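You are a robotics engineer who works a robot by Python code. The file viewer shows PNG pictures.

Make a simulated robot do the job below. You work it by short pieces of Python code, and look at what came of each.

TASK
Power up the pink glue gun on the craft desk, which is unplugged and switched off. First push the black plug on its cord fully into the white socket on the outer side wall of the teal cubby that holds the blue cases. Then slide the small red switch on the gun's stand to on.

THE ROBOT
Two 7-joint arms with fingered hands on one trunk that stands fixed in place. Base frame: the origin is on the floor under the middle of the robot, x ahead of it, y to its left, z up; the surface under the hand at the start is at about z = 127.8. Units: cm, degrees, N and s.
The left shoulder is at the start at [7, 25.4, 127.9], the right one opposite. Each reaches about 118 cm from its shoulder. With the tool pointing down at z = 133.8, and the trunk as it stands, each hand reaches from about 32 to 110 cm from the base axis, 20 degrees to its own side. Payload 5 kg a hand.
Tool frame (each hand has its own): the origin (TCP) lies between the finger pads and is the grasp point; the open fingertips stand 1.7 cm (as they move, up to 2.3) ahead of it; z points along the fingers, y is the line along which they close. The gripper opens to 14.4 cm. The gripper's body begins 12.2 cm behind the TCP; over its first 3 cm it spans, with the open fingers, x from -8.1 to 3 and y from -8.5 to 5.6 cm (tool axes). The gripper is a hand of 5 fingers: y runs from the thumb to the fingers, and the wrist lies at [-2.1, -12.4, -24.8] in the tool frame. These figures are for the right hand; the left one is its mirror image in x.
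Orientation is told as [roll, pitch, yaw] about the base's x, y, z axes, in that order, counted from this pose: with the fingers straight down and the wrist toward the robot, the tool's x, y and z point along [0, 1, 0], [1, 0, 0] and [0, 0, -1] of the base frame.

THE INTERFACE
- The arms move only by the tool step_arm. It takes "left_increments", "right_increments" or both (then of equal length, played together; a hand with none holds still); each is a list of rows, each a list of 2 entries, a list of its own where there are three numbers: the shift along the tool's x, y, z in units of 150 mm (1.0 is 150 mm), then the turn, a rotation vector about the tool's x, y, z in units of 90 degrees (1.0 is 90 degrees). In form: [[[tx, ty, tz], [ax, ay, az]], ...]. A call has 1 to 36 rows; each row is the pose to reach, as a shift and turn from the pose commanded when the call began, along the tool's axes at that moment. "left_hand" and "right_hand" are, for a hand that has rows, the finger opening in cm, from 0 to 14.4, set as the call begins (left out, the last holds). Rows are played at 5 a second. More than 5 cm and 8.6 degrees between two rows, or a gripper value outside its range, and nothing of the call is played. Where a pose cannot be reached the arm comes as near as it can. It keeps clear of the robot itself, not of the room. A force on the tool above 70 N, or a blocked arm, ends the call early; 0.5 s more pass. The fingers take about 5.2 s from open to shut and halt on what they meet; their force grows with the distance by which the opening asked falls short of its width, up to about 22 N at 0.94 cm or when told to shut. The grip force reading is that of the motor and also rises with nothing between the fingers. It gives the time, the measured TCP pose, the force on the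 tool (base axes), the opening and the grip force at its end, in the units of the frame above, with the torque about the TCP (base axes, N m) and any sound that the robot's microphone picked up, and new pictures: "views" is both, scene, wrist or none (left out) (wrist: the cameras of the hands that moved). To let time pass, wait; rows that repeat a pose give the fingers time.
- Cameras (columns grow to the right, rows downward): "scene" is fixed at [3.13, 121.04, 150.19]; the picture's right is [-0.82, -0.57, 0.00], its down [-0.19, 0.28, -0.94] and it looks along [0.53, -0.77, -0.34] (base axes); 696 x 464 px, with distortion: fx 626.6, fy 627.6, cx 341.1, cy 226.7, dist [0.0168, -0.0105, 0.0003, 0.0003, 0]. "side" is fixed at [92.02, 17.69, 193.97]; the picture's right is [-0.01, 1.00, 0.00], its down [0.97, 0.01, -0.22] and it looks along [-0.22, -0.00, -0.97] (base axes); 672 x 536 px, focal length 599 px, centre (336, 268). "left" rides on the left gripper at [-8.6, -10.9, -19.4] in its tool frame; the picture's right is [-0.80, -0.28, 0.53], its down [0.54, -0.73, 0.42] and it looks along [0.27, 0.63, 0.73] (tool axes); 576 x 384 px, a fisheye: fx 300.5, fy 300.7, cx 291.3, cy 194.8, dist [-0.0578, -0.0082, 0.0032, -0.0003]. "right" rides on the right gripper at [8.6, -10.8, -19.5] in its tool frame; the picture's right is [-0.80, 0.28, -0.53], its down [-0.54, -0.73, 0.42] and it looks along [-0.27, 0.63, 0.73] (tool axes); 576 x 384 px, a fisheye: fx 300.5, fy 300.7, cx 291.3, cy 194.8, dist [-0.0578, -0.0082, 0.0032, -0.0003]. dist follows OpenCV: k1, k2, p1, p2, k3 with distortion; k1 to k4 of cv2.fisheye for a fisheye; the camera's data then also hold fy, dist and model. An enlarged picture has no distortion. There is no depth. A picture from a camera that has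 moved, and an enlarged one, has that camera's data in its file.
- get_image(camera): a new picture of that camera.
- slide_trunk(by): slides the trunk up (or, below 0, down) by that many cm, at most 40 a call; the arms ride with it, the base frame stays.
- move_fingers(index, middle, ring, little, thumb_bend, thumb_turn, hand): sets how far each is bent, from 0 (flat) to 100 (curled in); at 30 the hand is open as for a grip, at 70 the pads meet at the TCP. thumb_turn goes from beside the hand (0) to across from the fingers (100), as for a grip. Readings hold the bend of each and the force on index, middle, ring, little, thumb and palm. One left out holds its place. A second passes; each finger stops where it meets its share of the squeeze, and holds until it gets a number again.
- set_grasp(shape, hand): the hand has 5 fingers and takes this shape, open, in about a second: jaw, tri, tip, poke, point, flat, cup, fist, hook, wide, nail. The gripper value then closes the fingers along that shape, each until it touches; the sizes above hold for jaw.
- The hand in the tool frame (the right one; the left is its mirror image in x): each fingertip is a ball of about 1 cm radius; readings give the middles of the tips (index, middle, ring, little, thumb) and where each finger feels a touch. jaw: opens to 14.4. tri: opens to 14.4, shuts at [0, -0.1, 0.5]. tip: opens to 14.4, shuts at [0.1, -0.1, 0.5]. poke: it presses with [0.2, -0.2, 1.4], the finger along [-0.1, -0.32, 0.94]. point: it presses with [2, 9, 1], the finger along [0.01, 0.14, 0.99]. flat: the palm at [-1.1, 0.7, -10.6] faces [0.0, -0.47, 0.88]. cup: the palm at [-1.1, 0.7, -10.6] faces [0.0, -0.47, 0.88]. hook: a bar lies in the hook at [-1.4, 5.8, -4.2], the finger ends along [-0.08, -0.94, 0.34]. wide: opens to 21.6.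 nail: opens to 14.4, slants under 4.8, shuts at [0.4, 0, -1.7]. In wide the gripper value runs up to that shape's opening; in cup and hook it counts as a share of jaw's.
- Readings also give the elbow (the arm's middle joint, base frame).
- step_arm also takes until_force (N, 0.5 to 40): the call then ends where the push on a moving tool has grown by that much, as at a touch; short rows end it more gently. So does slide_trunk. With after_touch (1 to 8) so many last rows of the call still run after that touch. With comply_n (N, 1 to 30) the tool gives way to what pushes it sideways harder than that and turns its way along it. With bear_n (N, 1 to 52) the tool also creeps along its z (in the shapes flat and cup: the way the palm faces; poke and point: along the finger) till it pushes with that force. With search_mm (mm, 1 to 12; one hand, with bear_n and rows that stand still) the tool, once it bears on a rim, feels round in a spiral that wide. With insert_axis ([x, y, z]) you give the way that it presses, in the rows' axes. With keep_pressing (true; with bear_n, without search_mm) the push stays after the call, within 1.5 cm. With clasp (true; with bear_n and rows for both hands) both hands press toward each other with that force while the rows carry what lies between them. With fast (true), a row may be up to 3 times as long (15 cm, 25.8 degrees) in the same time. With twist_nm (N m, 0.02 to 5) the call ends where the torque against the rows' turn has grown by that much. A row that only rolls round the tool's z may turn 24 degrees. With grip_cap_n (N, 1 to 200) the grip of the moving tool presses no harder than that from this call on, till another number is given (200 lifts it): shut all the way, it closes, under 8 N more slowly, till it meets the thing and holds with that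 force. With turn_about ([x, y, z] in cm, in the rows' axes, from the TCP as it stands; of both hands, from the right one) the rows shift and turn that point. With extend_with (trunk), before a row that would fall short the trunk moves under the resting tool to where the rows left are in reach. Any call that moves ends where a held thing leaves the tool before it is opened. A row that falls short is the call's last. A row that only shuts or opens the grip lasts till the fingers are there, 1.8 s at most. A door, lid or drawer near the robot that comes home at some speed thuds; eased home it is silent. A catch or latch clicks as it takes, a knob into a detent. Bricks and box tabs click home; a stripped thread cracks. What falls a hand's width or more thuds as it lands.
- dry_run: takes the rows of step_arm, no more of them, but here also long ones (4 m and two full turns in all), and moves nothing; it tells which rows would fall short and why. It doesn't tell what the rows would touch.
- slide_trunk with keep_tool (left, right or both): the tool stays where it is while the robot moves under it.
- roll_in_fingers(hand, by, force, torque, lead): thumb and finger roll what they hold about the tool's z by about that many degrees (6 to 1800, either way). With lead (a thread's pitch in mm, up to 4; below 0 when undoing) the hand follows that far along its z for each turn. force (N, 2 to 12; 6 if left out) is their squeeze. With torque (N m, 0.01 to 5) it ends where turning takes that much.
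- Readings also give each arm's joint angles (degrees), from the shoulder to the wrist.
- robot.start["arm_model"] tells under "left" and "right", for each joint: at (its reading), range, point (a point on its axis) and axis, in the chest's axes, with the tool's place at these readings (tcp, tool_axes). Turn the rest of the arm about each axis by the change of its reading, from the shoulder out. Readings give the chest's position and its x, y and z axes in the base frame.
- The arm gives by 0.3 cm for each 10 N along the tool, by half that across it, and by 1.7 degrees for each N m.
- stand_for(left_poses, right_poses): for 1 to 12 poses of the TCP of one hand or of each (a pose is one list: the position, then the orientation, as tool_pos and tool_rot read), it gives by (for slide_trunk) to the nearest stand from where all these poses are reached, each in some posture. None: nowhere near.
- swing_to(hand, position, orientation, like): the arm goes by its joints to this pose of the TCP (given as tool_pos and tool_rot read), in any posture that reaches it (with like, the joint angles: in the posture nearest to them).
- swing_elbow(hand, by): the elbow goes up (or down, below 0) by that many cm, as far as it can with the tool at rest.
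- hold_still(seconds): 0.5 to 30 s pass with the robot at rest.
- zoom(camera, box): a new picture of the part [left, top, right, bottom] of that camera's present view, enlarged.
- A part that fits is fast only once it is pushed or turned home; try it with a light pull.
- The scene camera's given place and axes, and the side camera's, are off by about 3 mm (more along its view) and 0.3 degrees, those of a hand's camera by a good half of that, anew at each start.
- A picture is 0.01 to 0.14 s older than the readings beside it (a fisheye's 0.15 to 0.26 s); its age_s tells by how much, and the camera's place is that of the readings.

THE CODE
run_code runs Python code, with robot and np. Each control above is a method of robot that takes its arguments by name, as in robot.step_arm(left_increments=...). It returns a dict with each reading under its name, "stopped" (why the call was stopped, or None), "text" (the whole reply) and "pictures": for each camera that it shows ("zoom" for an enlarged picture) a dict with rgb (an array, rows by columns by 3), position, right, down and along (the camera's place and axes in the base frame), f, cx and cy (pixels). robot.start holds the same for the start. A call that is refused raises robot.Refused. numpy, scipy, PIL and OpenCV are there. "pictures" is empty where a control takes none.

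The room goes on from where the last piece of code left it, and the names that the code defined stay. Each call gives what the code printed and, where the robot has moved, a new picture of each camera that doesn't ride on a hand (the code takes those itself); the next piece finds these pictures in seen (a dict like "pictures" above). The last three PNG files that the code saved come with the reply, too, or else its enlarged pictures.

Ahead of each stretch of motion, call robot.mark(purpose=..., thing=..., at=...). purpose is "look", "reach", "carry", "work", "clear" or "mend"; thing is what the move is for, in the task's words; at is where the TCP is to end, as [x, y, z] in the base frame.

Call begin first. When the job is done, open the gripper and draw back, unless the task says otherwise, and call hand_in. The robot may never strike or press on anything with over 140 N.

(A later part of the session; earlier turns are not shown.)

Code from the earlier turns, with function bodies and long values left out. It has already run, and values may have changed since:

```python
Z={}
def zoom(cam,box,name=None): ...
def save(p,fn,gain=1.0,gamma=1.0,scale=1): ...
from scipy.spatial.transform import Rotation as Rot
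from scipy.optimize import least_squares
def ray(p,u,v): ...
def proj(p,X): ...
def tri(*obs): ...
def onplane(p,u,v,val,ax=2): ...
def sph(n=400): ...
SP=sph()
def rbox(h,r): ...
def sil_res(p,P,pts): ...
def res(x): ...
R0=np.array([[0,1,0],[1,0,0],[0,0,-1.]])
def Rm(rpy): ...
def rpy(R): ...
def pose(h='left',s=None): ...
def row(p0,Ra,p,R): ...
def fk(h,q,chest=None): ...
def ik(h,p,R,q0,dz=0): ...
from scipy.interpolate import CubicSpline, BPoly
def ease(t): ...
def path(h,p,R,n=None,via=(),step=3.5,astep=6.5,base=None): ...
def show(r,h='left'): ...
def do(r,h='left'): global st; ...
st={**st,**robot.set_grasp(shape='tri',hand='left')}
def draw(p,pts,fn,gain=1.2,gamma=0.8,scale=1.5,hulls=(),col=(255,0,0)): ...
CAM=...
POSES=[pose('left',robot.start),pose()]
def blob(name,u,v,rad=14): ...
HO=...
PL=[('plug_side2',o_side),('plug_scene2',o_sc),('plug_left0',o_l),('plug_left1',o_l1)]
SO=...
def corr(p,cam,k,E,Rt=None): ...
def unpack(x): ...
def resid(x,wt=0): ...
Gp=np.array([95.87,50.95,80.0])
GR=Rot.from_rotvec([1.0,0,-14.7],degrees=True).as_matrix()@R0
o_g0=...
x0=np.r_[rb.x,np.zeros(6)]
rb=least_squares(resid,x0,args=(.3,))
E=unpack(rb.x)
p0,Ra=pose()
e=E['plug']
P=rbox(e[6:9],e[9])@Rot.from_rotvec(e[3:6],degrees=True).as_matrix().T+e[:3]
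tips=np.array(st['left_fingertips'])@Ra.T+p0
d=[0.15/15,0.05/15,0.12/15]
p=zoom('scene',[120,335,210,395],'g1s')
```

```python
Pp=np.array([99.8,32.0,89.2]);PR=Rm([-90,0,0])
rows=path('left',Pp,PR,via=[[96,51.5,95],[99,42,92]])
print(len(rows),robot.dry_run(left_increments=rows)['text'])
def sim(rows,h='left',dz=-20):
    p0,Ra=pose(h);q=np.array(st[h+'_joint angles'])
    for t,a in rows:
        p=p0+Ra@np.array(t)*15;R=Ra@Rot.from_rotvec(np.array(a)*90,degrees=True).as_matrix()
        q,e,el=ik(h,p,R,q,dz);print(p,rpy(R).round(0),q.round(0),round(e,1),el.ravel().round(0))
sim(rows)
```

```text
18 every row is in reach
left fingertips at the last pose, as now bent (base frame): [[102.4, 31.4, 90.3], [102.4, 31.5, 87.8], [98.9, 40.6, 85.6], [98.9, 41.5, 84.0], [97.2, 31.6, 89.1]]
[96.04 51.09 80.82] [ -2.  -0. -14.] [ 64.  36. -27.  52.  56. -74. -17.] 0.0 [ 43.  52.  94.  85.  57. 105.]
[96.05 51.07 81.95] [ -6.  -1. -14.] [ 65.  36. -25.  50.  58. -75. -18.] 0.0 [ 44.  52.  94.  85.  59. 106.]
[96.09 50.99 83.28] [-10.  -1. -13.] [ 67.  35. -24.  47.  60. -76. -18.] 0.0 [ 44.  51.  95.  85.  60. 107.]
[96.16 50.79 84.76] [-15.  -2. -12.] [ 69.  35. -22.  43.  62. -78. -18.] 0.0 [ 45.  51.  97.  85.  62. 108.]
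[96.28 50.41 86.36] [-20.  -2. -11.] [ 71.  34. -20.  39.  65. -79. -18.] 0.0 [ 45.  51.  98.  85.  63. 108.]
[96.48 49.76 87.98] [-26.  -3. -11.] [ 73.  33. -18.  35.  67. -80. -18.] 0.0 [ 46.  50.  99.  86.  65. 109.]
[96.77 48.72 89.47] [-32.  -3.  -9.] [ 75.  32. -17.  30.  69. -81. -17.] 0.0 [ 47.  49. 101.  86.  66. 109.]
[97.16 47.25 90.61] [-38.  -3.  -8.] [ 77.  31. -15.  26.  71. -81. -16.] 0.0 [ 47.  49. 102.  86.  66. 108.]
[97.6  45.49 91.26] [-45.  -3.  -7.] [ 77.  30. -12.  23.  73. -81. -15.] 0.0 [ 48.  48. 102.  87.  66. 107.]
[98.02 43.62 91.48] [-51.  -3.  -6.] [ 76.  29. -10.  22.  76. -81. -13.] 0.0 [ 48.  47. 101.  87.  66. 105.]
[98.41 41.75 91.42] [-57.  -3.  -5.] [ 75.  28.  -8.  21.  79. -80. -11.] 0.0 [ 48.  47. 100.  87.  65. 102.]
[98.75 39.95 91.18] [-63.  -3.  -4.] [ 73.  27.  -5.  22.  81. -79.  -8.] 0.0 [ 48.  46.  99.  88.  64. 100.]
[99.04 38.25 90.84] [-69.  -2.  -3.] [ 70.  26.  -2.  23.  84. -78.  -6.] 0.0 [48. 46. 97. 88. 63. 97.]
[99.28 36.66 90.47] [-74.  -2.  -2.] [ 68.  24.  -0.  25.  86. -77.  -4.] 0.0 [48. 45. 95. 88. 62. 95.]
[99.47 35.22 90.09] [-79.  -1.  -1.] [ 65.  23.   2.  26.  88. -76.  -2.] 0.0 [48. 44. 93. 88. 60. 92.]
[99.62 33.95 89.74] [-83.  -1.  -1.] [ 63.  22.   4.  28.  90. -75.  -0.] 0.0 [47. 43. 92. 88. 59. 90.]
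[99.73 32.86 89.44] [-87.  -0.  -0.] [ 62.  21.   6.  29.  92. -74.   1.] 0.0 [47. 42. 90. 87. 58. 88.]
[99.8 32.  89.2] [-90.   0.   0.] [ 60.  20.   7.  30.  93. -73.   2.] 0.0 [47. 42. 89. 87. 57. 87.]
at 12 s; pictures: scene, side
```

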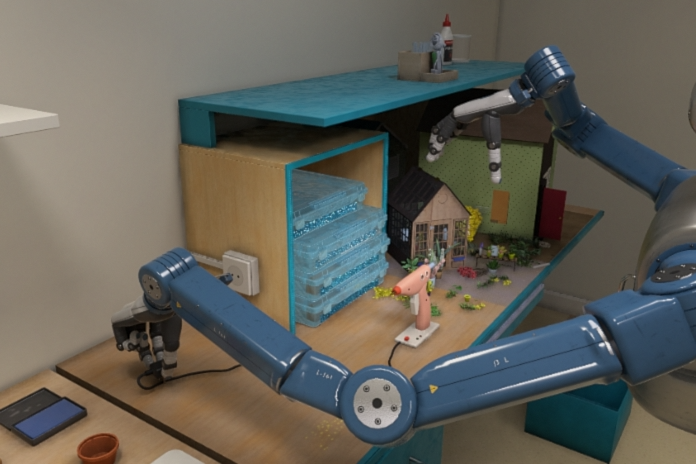

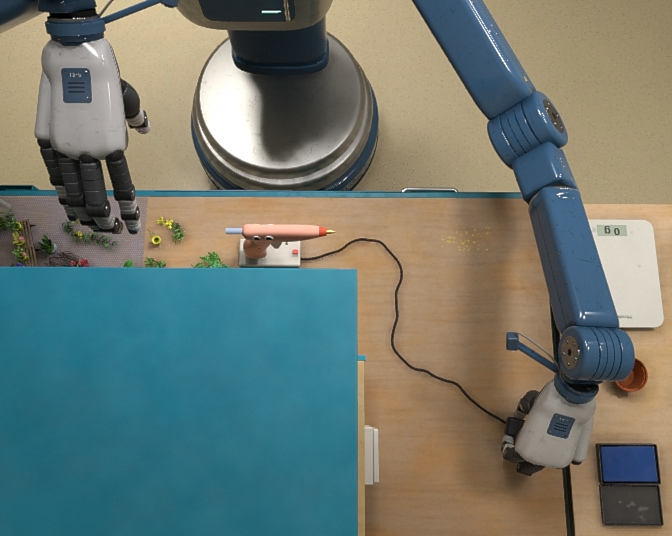

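```python
robot.mark(purpose='carry',thing='black plug',at=[99.8,28.6,89.1])
Pp=np.array([99.8,31.5,89.1])
rows=path('left',Pp,PR,via=[[95.5,51,94],[97.5,39,92]])
r=do(robot.step_arm(left_increments=rows))
L2=robot.get_image(camera='left')['pictures']['left']; save(L2,'a.png',1,1,2)
p=zoom('side',[360,415,450,495],'p1t'); save(p,'b.png',1.2,0.8,1.5)
p=zoom('left',[260,190,400,330],'p1'); save(p,'c.png',1.2,0.8,1.5)
```

```text
t 15.6 stopped None
   left_tool_pos [99.97, 31.48, 88.83]
   left_tool_rot [-89.6, -0.2, 0.2]
   left_ft_force [-0.5, 0.5, -1.0]
   left_wrist_torque [0.03, -0.03, 0.01]
   left_finger_gap 3.14
   left_finger_force 21.5
   left_shape tri
   left_bend [62.0, 62.0, 100.0, 100.0, 61.0, 100.0]
   left_finger forces [9.7, 10.3, 0.0, 0.1, 19.7, 0.0]
   left_fingertips [[-1.19, 2.41, 0.49], [1.32, 2.44, 0.43], [3.69, -0.66, -9.26], [5.22, -0.78, -10.02], [0.04, -2.7, 0.4]]
   left_touch [[-1.22, 1.7, 0.54], [1.23, 1.79, 0.51], None, None, [0.15, -1.91, 0.41]]
   left_joint angles [57.9, 19.7, 5.7, 34.8, 93.9, -72.2, 4.3]
   left_elbow [46.2, 41.24, 87.2]
   left joints allow a turn about the tool's z of [10.0, -50.0]
   trunk travel left (down, up) [-17.6, 76.4]
   chest position [0.68, -0.0, 107.74]
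at 16 s; pictures: scene, side, a.png, b.png, c.png
```

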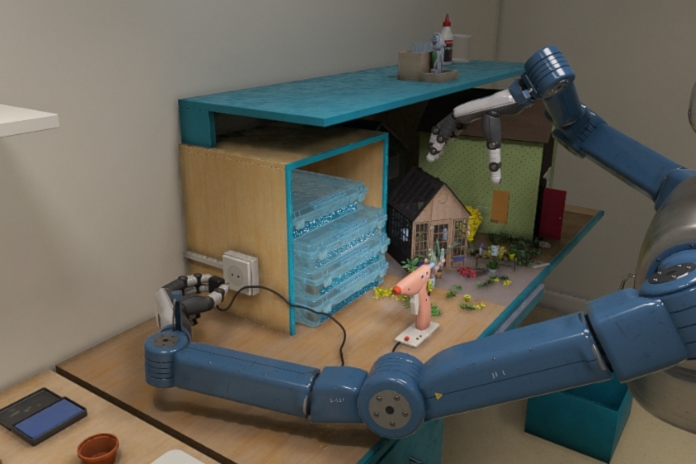

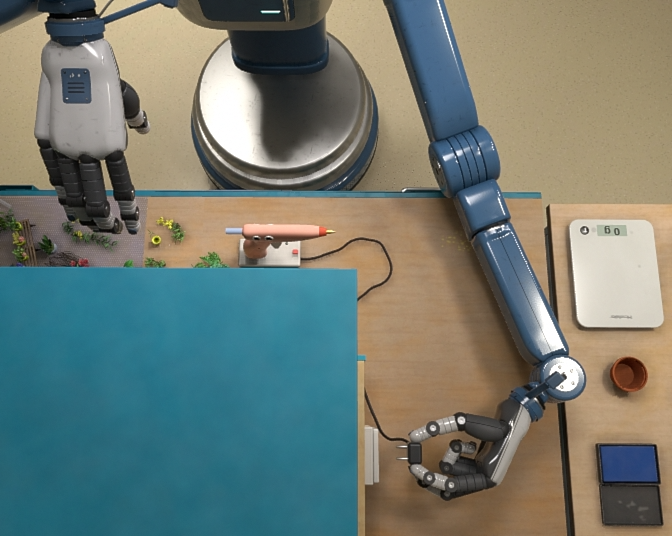

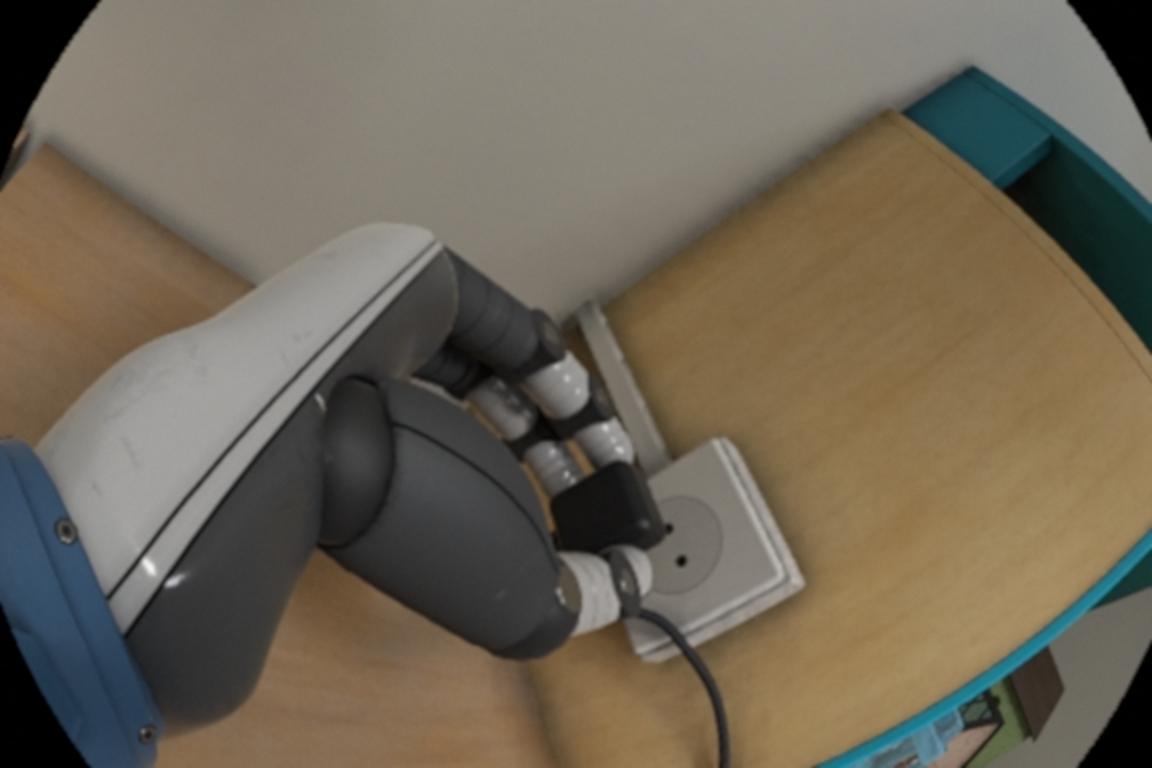

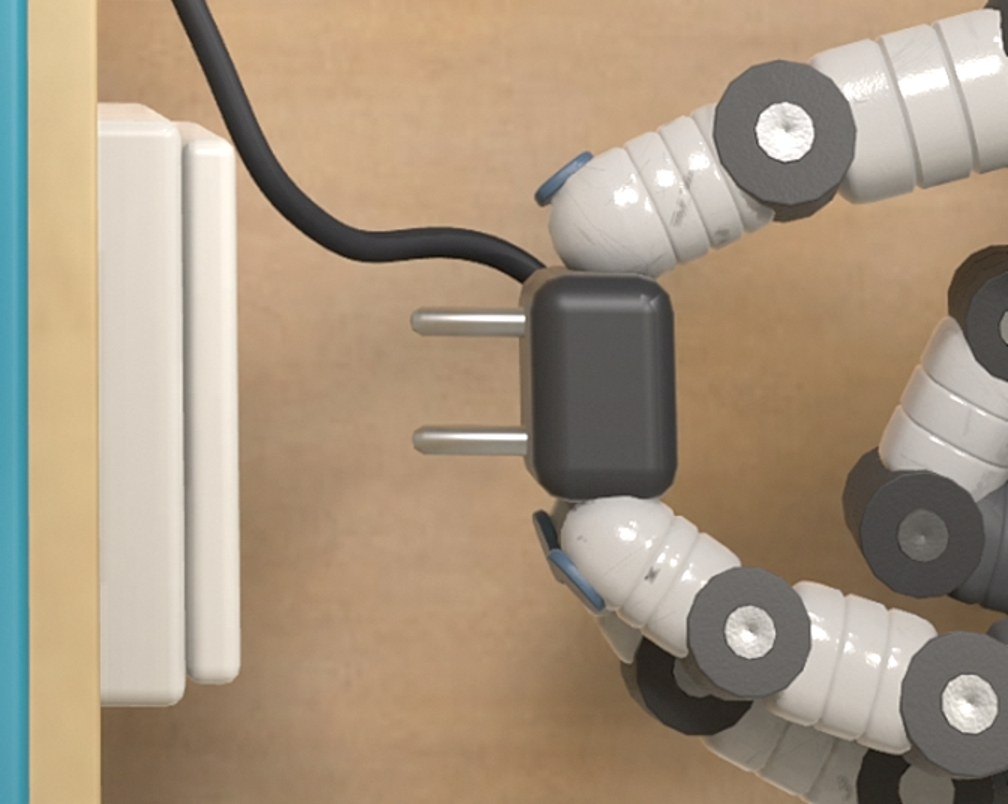

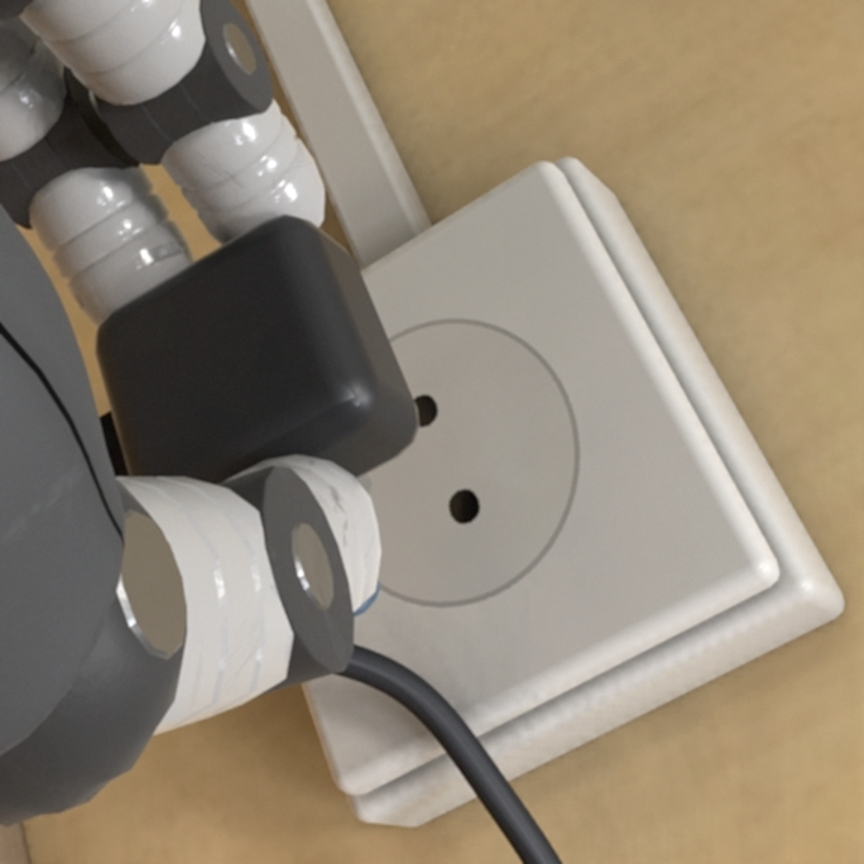

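```python
p=zoom('scene',[195,255,285,315],'p1s'); save(p,'a.png',1.3,0.75,1.5)
p=zoom('scene',[200,230,440,390],'p1s_w'); save(p,'b.png',1.2,0.8,1.5)
p=zoom('side',[290,220,470,480],'p1t_w'); save(p,'c.png',1.2,0.8,1.5)
```

```text
at 16 s; pictures: a.png, b.png, c.png
```

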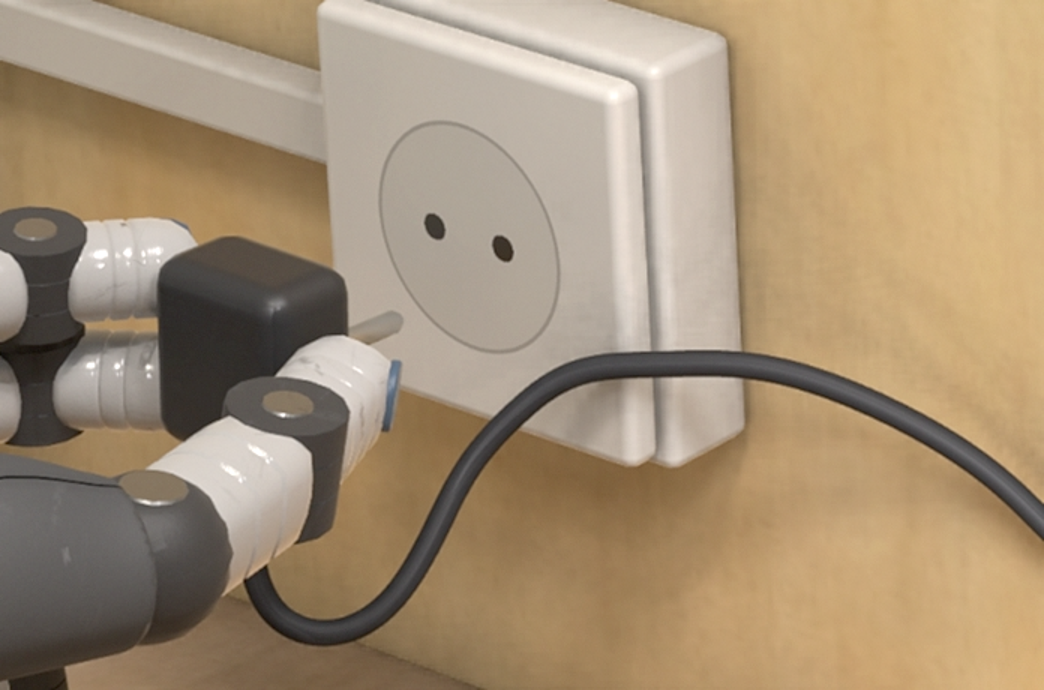

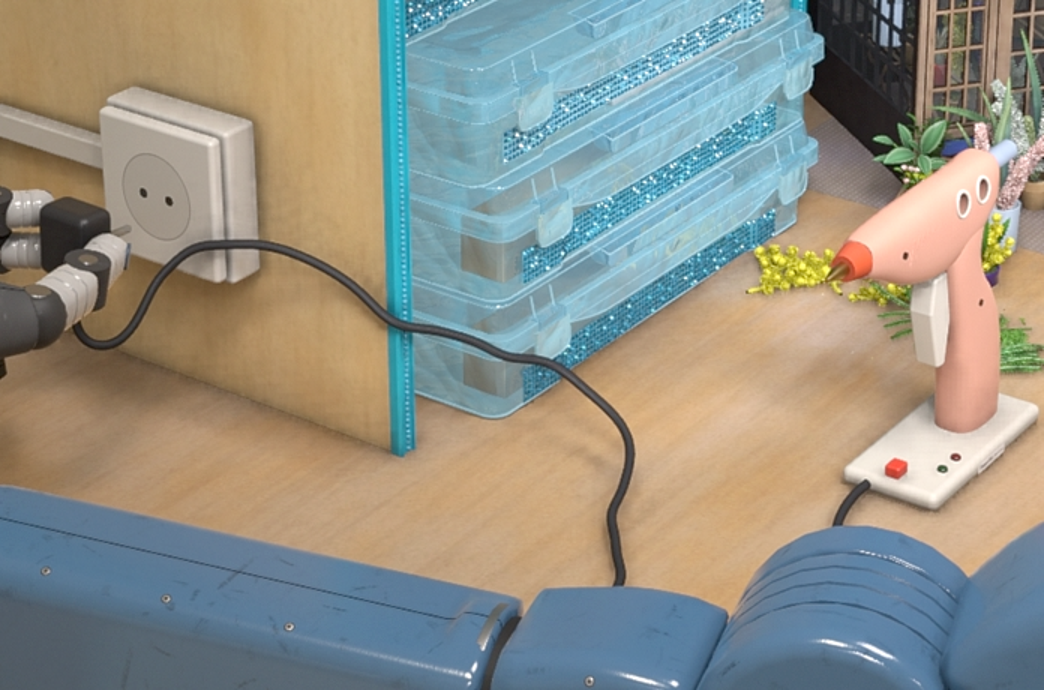

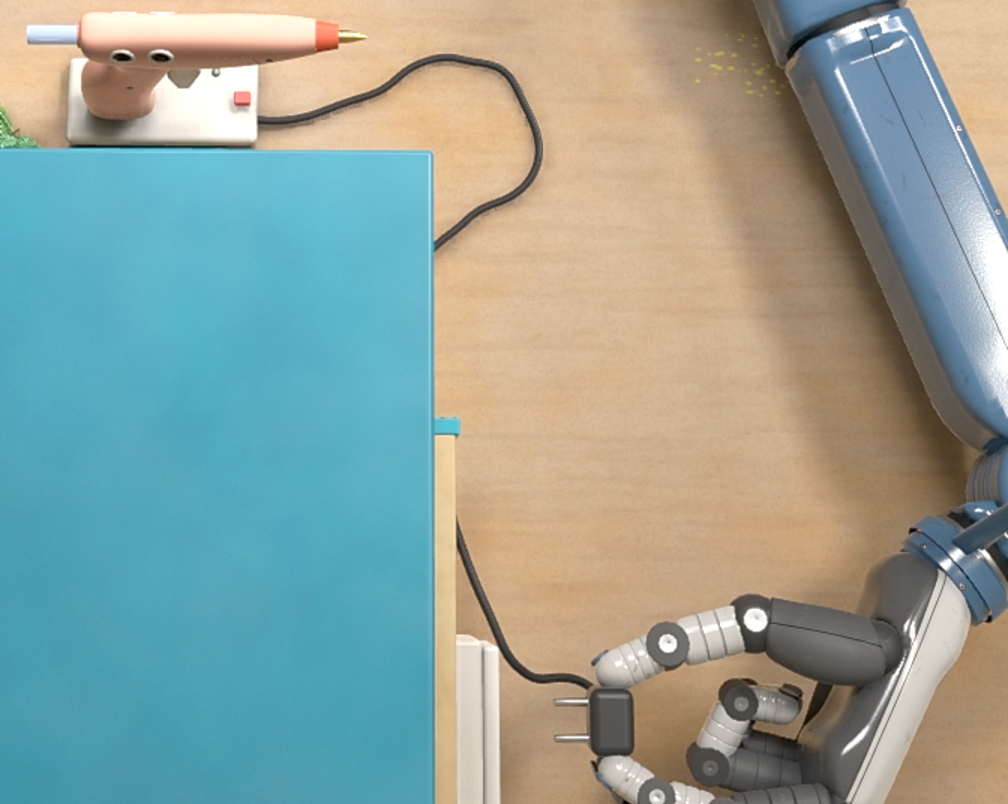

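```python
POSES.append(pose());CAM['p1']=('left',3);CAM['p1s']=('scene',0);CAM['p1t']=('side',0)
o1=np.array([(97,345),(102,322),(115,309),(190,265),(270,219),(288,215),(310,222),(355,260),(385,330),(416,408),(417,432),(404,450),(365,474),(128,470),(104,400)])/1.5
o2=np.array([(158,290),(162,270),(175,258),(220,238),(240,237),(290,252),(333,268),(345,285),(348,320),(160,350),(162,415),(170,432)])/1.5
o3=np.array([(545,267),(600,271),(650,274),(668,283),(675,305),(677,400),(677,470),(670,490),(650,497),(600,498),(565,498),(540,485),(526,462),(521,380),(520,300),(528,277)])/1.5
HB=blob('p1',464/1.5,506/1.5,18);print(HB)
HO.append(('p1s',blob('p1s',434/1.5,226/1.5),blob('p1s',502/1.5,248/1.5)))
HO[1]=('sock_left0',(333/1.5,505/1.5),(368/1.5,543.5/1.5))
SO.append(('p1',np.array([(380,259),(450,215),(535,164),(555,165),(650,333),(776,558),(778,578),(600,676),(360,792),(340,790),(305,690)])/1.5))
def plugmodel(y,e):
    Rq=Rot.from_rotvec(y[3:6],degrees=True).as_matrix()@Rot.from_rotvec([-90,0,0],degrees=True).as_matrix()
    P=rbox(e[6:9],e[9])@Rq.T+y[:3]
    pins=np.array([[s*.95,0,-e[8]-l] for s in(-1,1) for l in(0.05,1.7)])@Rq.T+y[:3]
    return P,pins,Rq
def resid2(x):
    E=unpack(x[:-6]);y=x[-6:];P,pins,Rq=plugmodel(y,E['plug'])
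    C={n:corr(Z[n],*CAM[n],E) for n in('p1','p1s','p1t')}
    o=[resid(x[:-6],.3),sil_res(C['p1'],P,o1)/1.5,sil_res(C['p1s'],P,o2)/1.5,sil_res(C['p1t'],P,o3)/1.5]
    q=proj(C['p1t'],pins)*1.5
    o.append((q[:,1]-[322,321.5,441,440])/1.2)
    o.append((q[[1,3],0]-[424,426])/4)
    o.append((proj(C['p1s'],pins[1])[0]*1.5-[392,322])/2.5)
    e=E['sock'];Rs=Rot.from_rotvec(e[3:6],degrees=True).as_matrix()
    o.append((proj(C['p1'],e[:3]+Rs@[-.95,0,0])[0]-HB)/.7)
    o.append((proj(C['p1'],e[:3]+Rs@[.95,0,0])[0]-np.array([423.5,410.5])/1.5)/1.5)
    return np.concatenate(o)
rb2=least_squares(resid2,np.r_[rb.x,np.zeros(6),100,30.7,88.8,0,0,0]);E=unpack(rb2.x[:-6]);y=rb2.x[-6:]
print(rb2.cost*2,len(rb2.fun))
for k in E:print(k,E[k])
P,pins,Rq=plugmodel(y,E['plug']);print('held',y,pins,sep='\n')
cov=np.linalg.inv(rb2.jac.T@rb2.jac);print(np.sqrt(np.diag(cov))[-6:])
p0,Ra=pose();print('in tool',Ra.T@(y[:3]-p0))
# cord
Ct=corr(Z['p1t'],'side',0,E);Cs=corr(Z['p1s'],'scene',0,E)
def dens(a):
    a=np.array(a)/1.5;s=np.r_[0,np.cumsum(np.linalg.norm(np.diff(a,axis=0),axis=1))];return CubicSpline(s,a)(np.linspace(0,s[-1],150))
A=dens([(535,270),(490,248),(440,241),(370,246),(310,215),(262,165),(225,90),(187,0)])
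for uv in [(325,632),(390,600),(435,530),(480,450),(540,390),(620,365),(720,364),(820,385)]:
    c=[tri((Ct,*a),(Cs,uv[0]/1.5,uv[1]/1.5)) for a in A];b=min(c,key=lambda t:t[1][0]);print(uv,b)
```

```text
(np.float64(309.61787198891494), np.float64(337.7236685497051))
81.89335346423637 271
scene [-0.24  0.45 -0.12 -0.09  0.14 -0.03]
side [ 0.12 -0.11 -0.05 -0.02  0.1   0.09]
left [ 0.11 -0.04  0.02  0.09  0.24 -0.17]
plug [ 95.95  51.05  79.06   1.34  -0.37 -14.76   1.79   1.98   1.19   0.59]
sock [99.89 24.52 88.96  0.24  0.09  0.15  4.17  0.46  0.3 ]
green [60.21  7.37 77.14]
red [60.18  5.91 77.19]
sw [62.    9.17 77.7 ]
pose [[ 0.01 -0.   -0.02  0.    0.02 -0.01]
 [ 0.06  0.02 -0.   -0.   -0.06  0.03]
 [-0.04 -0.    0.01  0.    0.03  0.01]
 [-0.02  0.    0.01  0.03 -0.01 -0.02]]
held
[99.73 30.76 88.74  1.99 -1.53  0.26]
[[ 98.79  29.53  88.67]
 [ 98.79  27.88  88.62]
 [100.68  29.53  88.72]
 [100.69  27.88  88.67]]
[0.09 0.05 0.05 0.54 0.45 0.34]
in tool [ 0.08 -0.24  0.72]
(325, 632) (array([98.36, 30.51, 82.94]), [0.13, 0.13])
(390, 600) (array([97.82, 29.38, 83.34]), [0.0, 0.0])
(435, 530) (array([97.75, 28.1 , 84.4 ]), [0.01, 0.01])
(480, 450) (array([97.61, 26.83, 85.71]), [0.0, 0.0])
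(540, 390) (array([96.87, 25.78, 86.84]), [0.01, 0.01])
(620, 365) (array([95.55, 24.84, 87.39]), [0.01, 0.01])
(720, 364) (array([93.59, 24.  , 87.62]), [0.0, 0.0])
(820, 385) (array([92.84, 23.38, 87.11]), [1.0, 1.0])
at 16 s; pictures: none, as the robot has not moved
```

```python
SK=E['sock'][:3].copy()
p0,Ra=pose();c_t=Ra.T@(y[:3]-p0);Rq_t=Ra.T@Rq
Q=Rot.from_rotvec([0.1,0.05,0.1],degrees=True).as_matrix()@Rot.from_rotvec(y[3:6],degrees=True).as_matrix().T
RI=Q@Ra
tgt=SK+[0,1.19+1.9+0.3,0]-RI@c_t
print(tgt,rpy(RI))
r=do(robot.step_arm(left_increments=path('left',tgt,RI,n=5)))
p=zoom('side',[350,415,440,495],'p2t'); save(p,'a.png',1.2,0.8,1.5)
p=zoom('scene',[195,255,285,315],'p2s'); save(p,'b.png',1.3,0.75,1.5)
p=zoom('left',[260,190,400,330],'p2'); save(p,'c.png',1.2,0.8,1.5)
```

```text
[100.13  28.63  89.02] [-91.49   1.38   0.02]
t 17.0 stopped None
   left_tool_pos [99.91, 28.53, 89.23]
   left_tool_rot [-91.6, 1.7, -0.2]
   left_ft_force [0.6, -0.7, -1.1]
   left_wrist_torque [0.01, -0.05, 0.02]
   left_finger_gap 3.14
   left_finger_force 22.7
   left_shape tri
   left_bend [62.0, 62.0, 100.0, 100.0, 61.0, 100.0]
   left_finger forces [9.7, 10.2, 0.0, 0.1, 19.9, 0.1]
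   left_fingertips [[-1.19, 2.41, 0.49], [1.32, 2.44, 0.43], [3.69, -0.66, -9.26], [5.22, -0.78, -10.02], [0.04, -2.7, 0.4]]
   left_touch [[-1.2, 1.73, 0.5], [1.29, 1.82, 0.48], None, None, [0.08, -1.94, 0.37]]
   left_joint angles [56.0, 17.8, 5.6, 39.0, 93.4, -70.6, 8.9]
   left_elbow [45.52, 40.26, 85.88]
   left joints allow a turn about the tool's z of [20.0, -60.0]
   trunk travel left (down, up) [-17.6, 76.4]
   chest position [0.66, -0.0, 107.75]
at 17 s; pictures: scene, side, a.png, b.png, c.png
```

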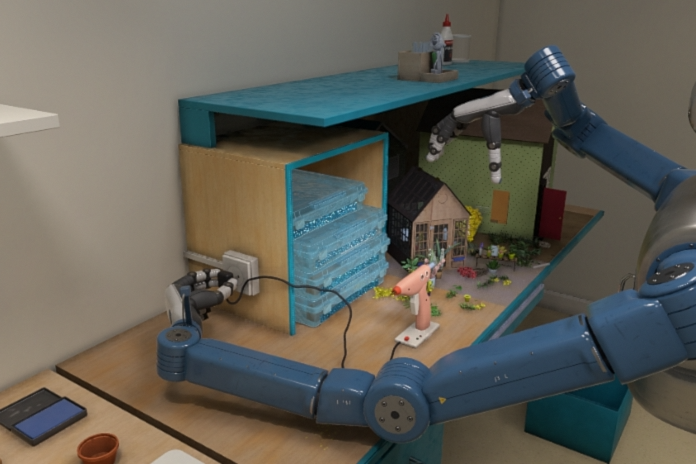

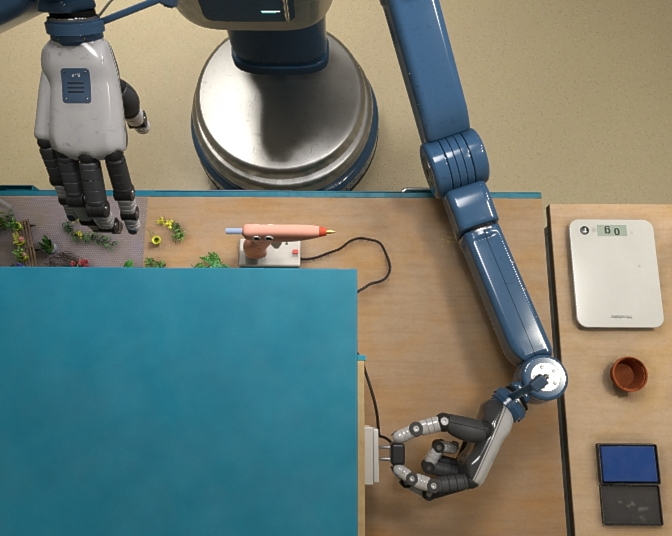

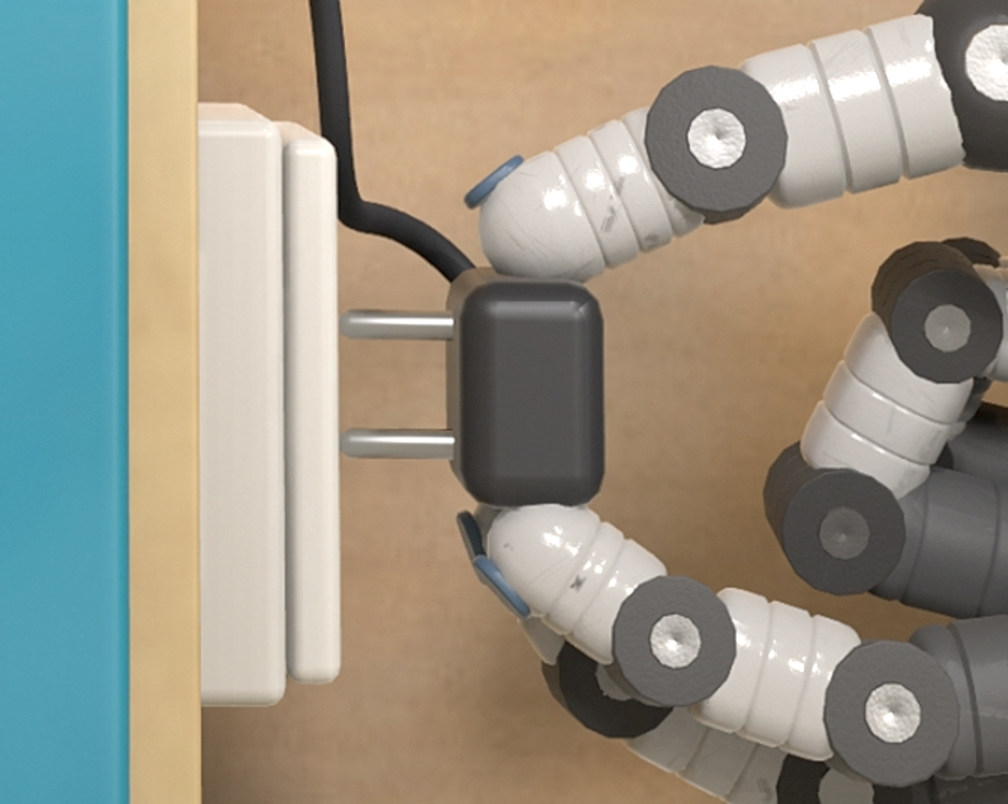

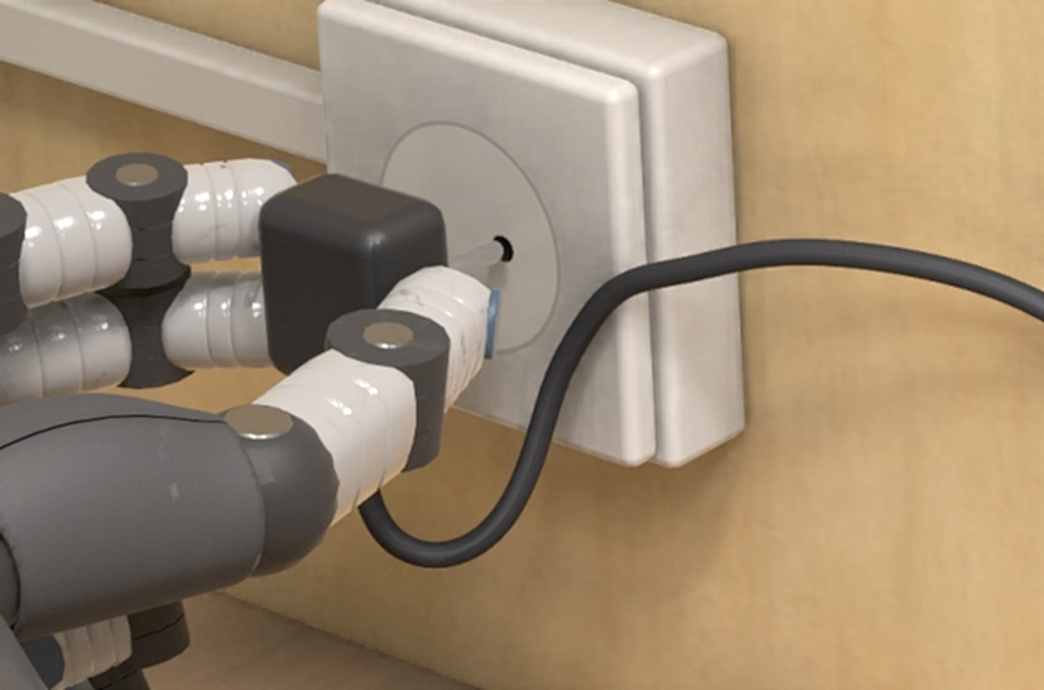

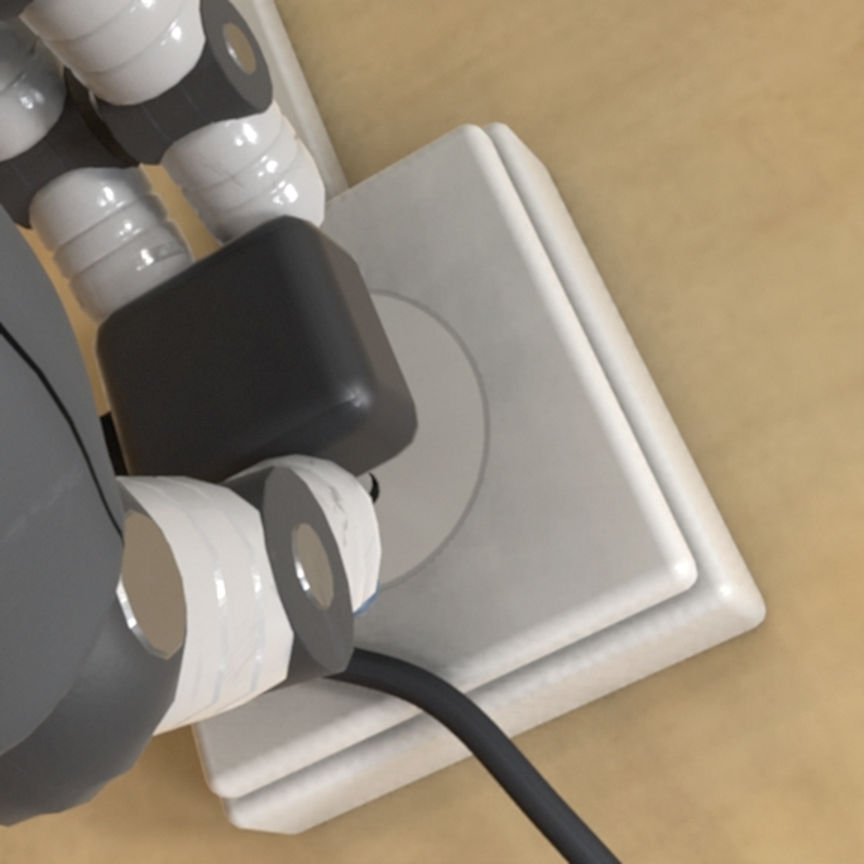

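```python
Ct=corr(Z['p2t'],'side',0,E);Cs=corr(Z['p2s'],'scene',0,E)
print('tip',tri((Ct,353/1.5,324/1.5),(Cs,492/1.5,251/1.5)),'hole',SK+[-.95,0,0])
p0,Ra=pose();c=p0+Ra@c_t;Rq=Ra@Rq_t
e=E['plug'];P=rbox(e[6:9],e[9])@Rq.T+c
pins=np.array([[s*.95,0,-e[8]-l] for s in(-1,1) for l in(0.05,1.7)])@Rq.T+c
print(pins)
H=np.array([SK+[-.95,0,0],SK+[.95,0,0]])
draw(Ct,np.r_[pins,H],'a.png',hulls=[P]);draw(Cs,np.r_[pins,H],'b.png',hulls=[P])
p=zoom('scene',[226,268,250,284],'p2s2');draw(corr(p,'scene',0,E),np.r_[pins,H],'c.png',hulls=[pins[1]+.22*SP])
```

```text
tip (array([98.82, 24.96, 89.1 ]), [0.01, 0.01]) hole [98.94 24.52 88.96]
[[ 98.71  26.58  89.18]
 [ 98.71  24.93  89.18]
 [100.61  26.58  89.17]
 [100.61  24.93  89.17]]
at 17 s; pictures: a.png, b.png, c.png
```

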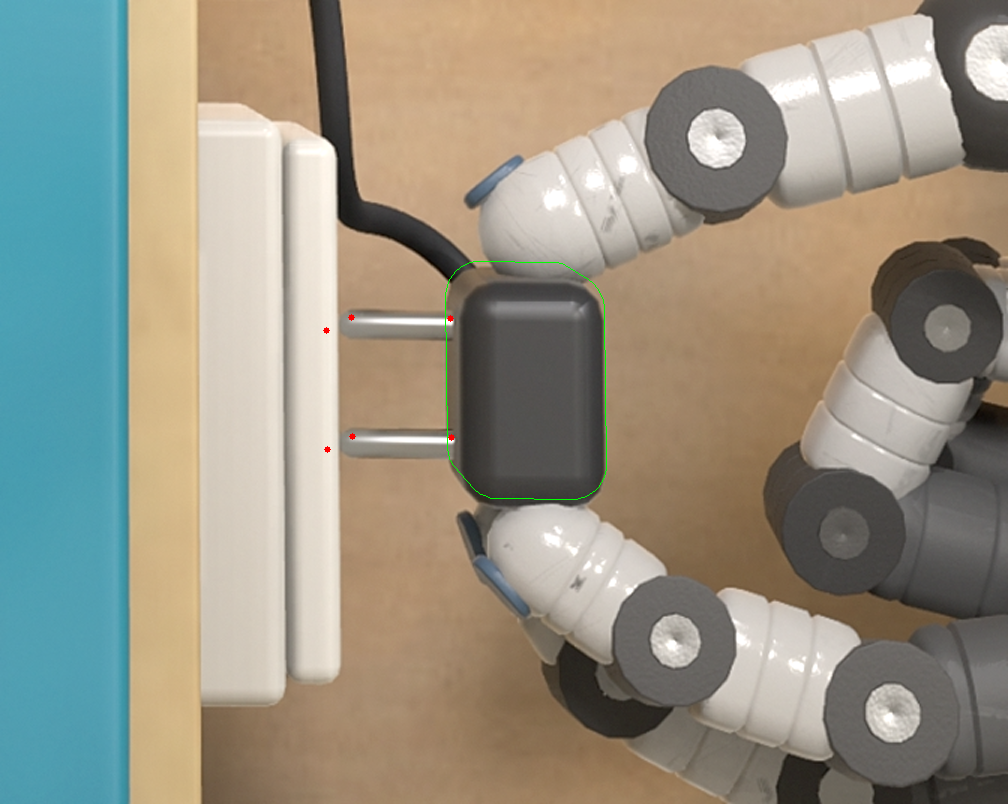

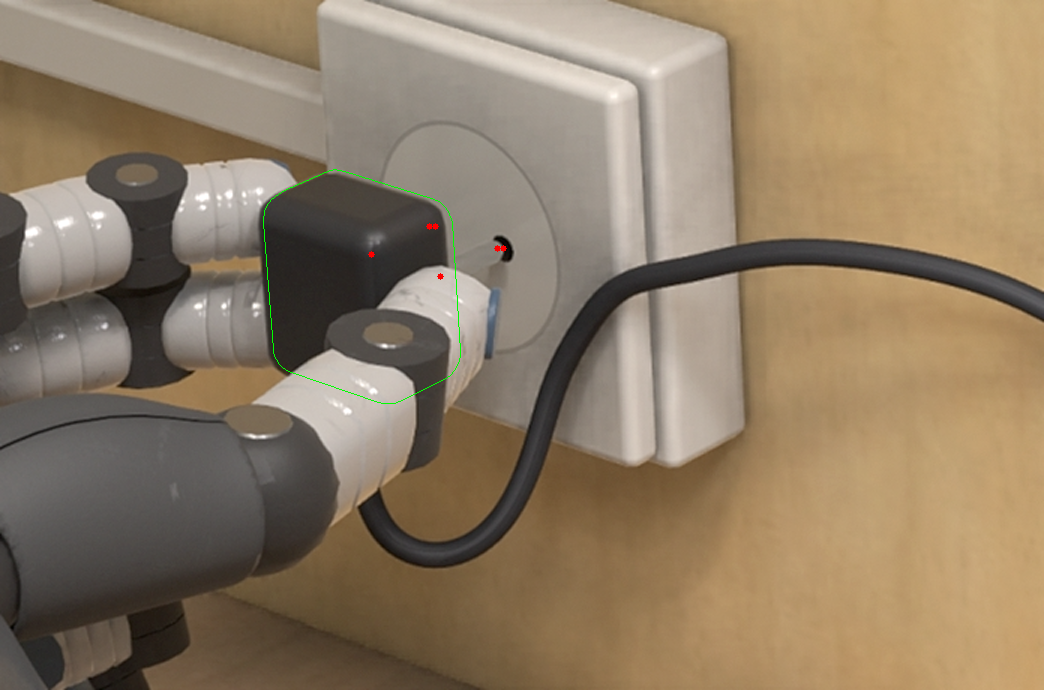

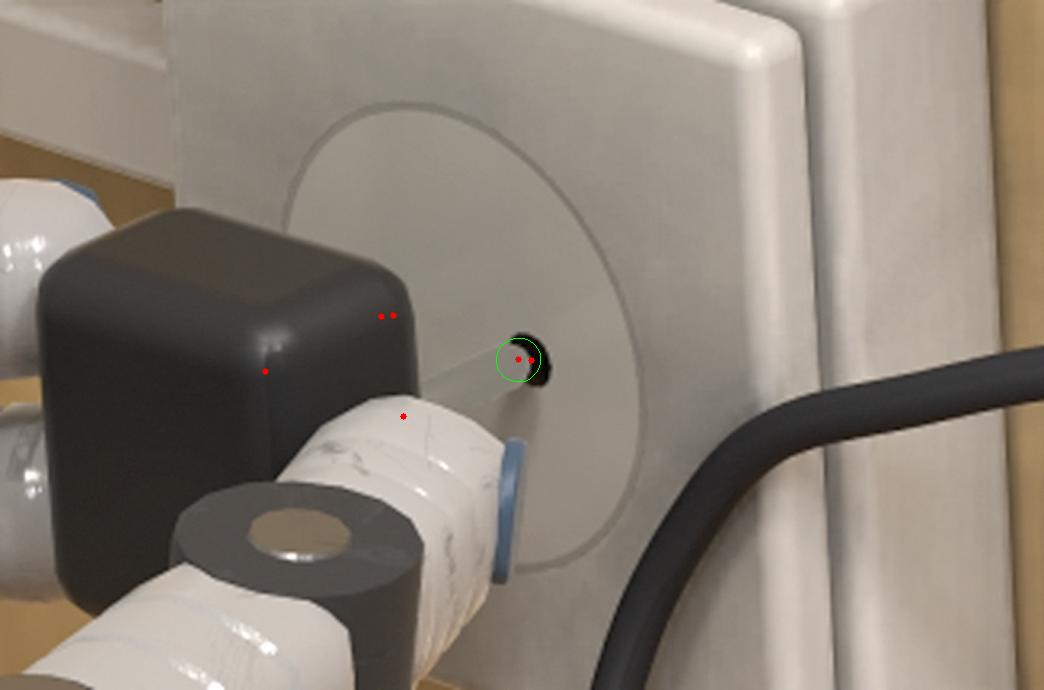

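```python
robot.mark(purpose='work',thing='black plug into the white socket',at=[100.05,26.4,89.1])
p0,Ra=pose()
ds=[0.08,0.2,0.35,0.5,0.7,0.9,1.1,1.3,1.5,1.7,1.9,2.05,2.2]
rows=[row(p0,Ra,p0+[0.12,-d,-0.13],Ra) for d in ds]
r=do(robot.step_arm(left_increments=rows,until_force=14))
def three(tag):
    p=zoom('side',[350,415,440,495],tag+'t'); save(p,'a.png',1.2,0.8,1.5)
    p=zoom('scene',[195,250,285,310],tag+'s'); save(p,'b.png',1.3,0.75,1.5)
    p=zoom('left',[260,190,400,330],tag); save(p,'c.png',1.2,0.8,1.5)
three('p3')
```

```text
t 20.0 stopped None
   left_tool_pos [100.11, 27.01, 89.1]
   left_tool_rot [-91.7, 1.6, 0.0]
   left_ft_force [-0.6, 9.1, -1.6]
   left_wrist_torque [0.05, -0.1, -0.06]
   left_finger_gap 3.21
   left_finger_force 21.9
   left_shape tri
   left_bend [62.0, 62.0, 100.0, 100.0, 60.0, 100.0]
   left_finger forces [10.1, 10.7, 0.0, 0.1, 21.2, 0.1]
   left_fingertips [[-1.19, 2.41, 0.49], [1.18, 2.49, 0.5], [3.69, -0.66, -9.26], [5.22, -0.78, -10.02], [0.14, -2.68, 0.27]]
   left_touch [[-1.26, 1.74, 0.54], [1.32, 1.86, 0.45], None, None, [0.14, -1.87, 0.26]]
   left_joint angles [55.0, 16.8, 5.4, 41.0, 92.8, -69.4, 9.8]
   left_elbow [45.52, 39.13, 85.34]
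   left joints allow a turn about the tool's z of [20.0, -60.0]
   trunk travel left (down, up) [-17.6, 76.4]
   chest position [0.7, 0.13, 107.88]
at 20 s; pictures: scene, side, a.png, b.png, c.png
```

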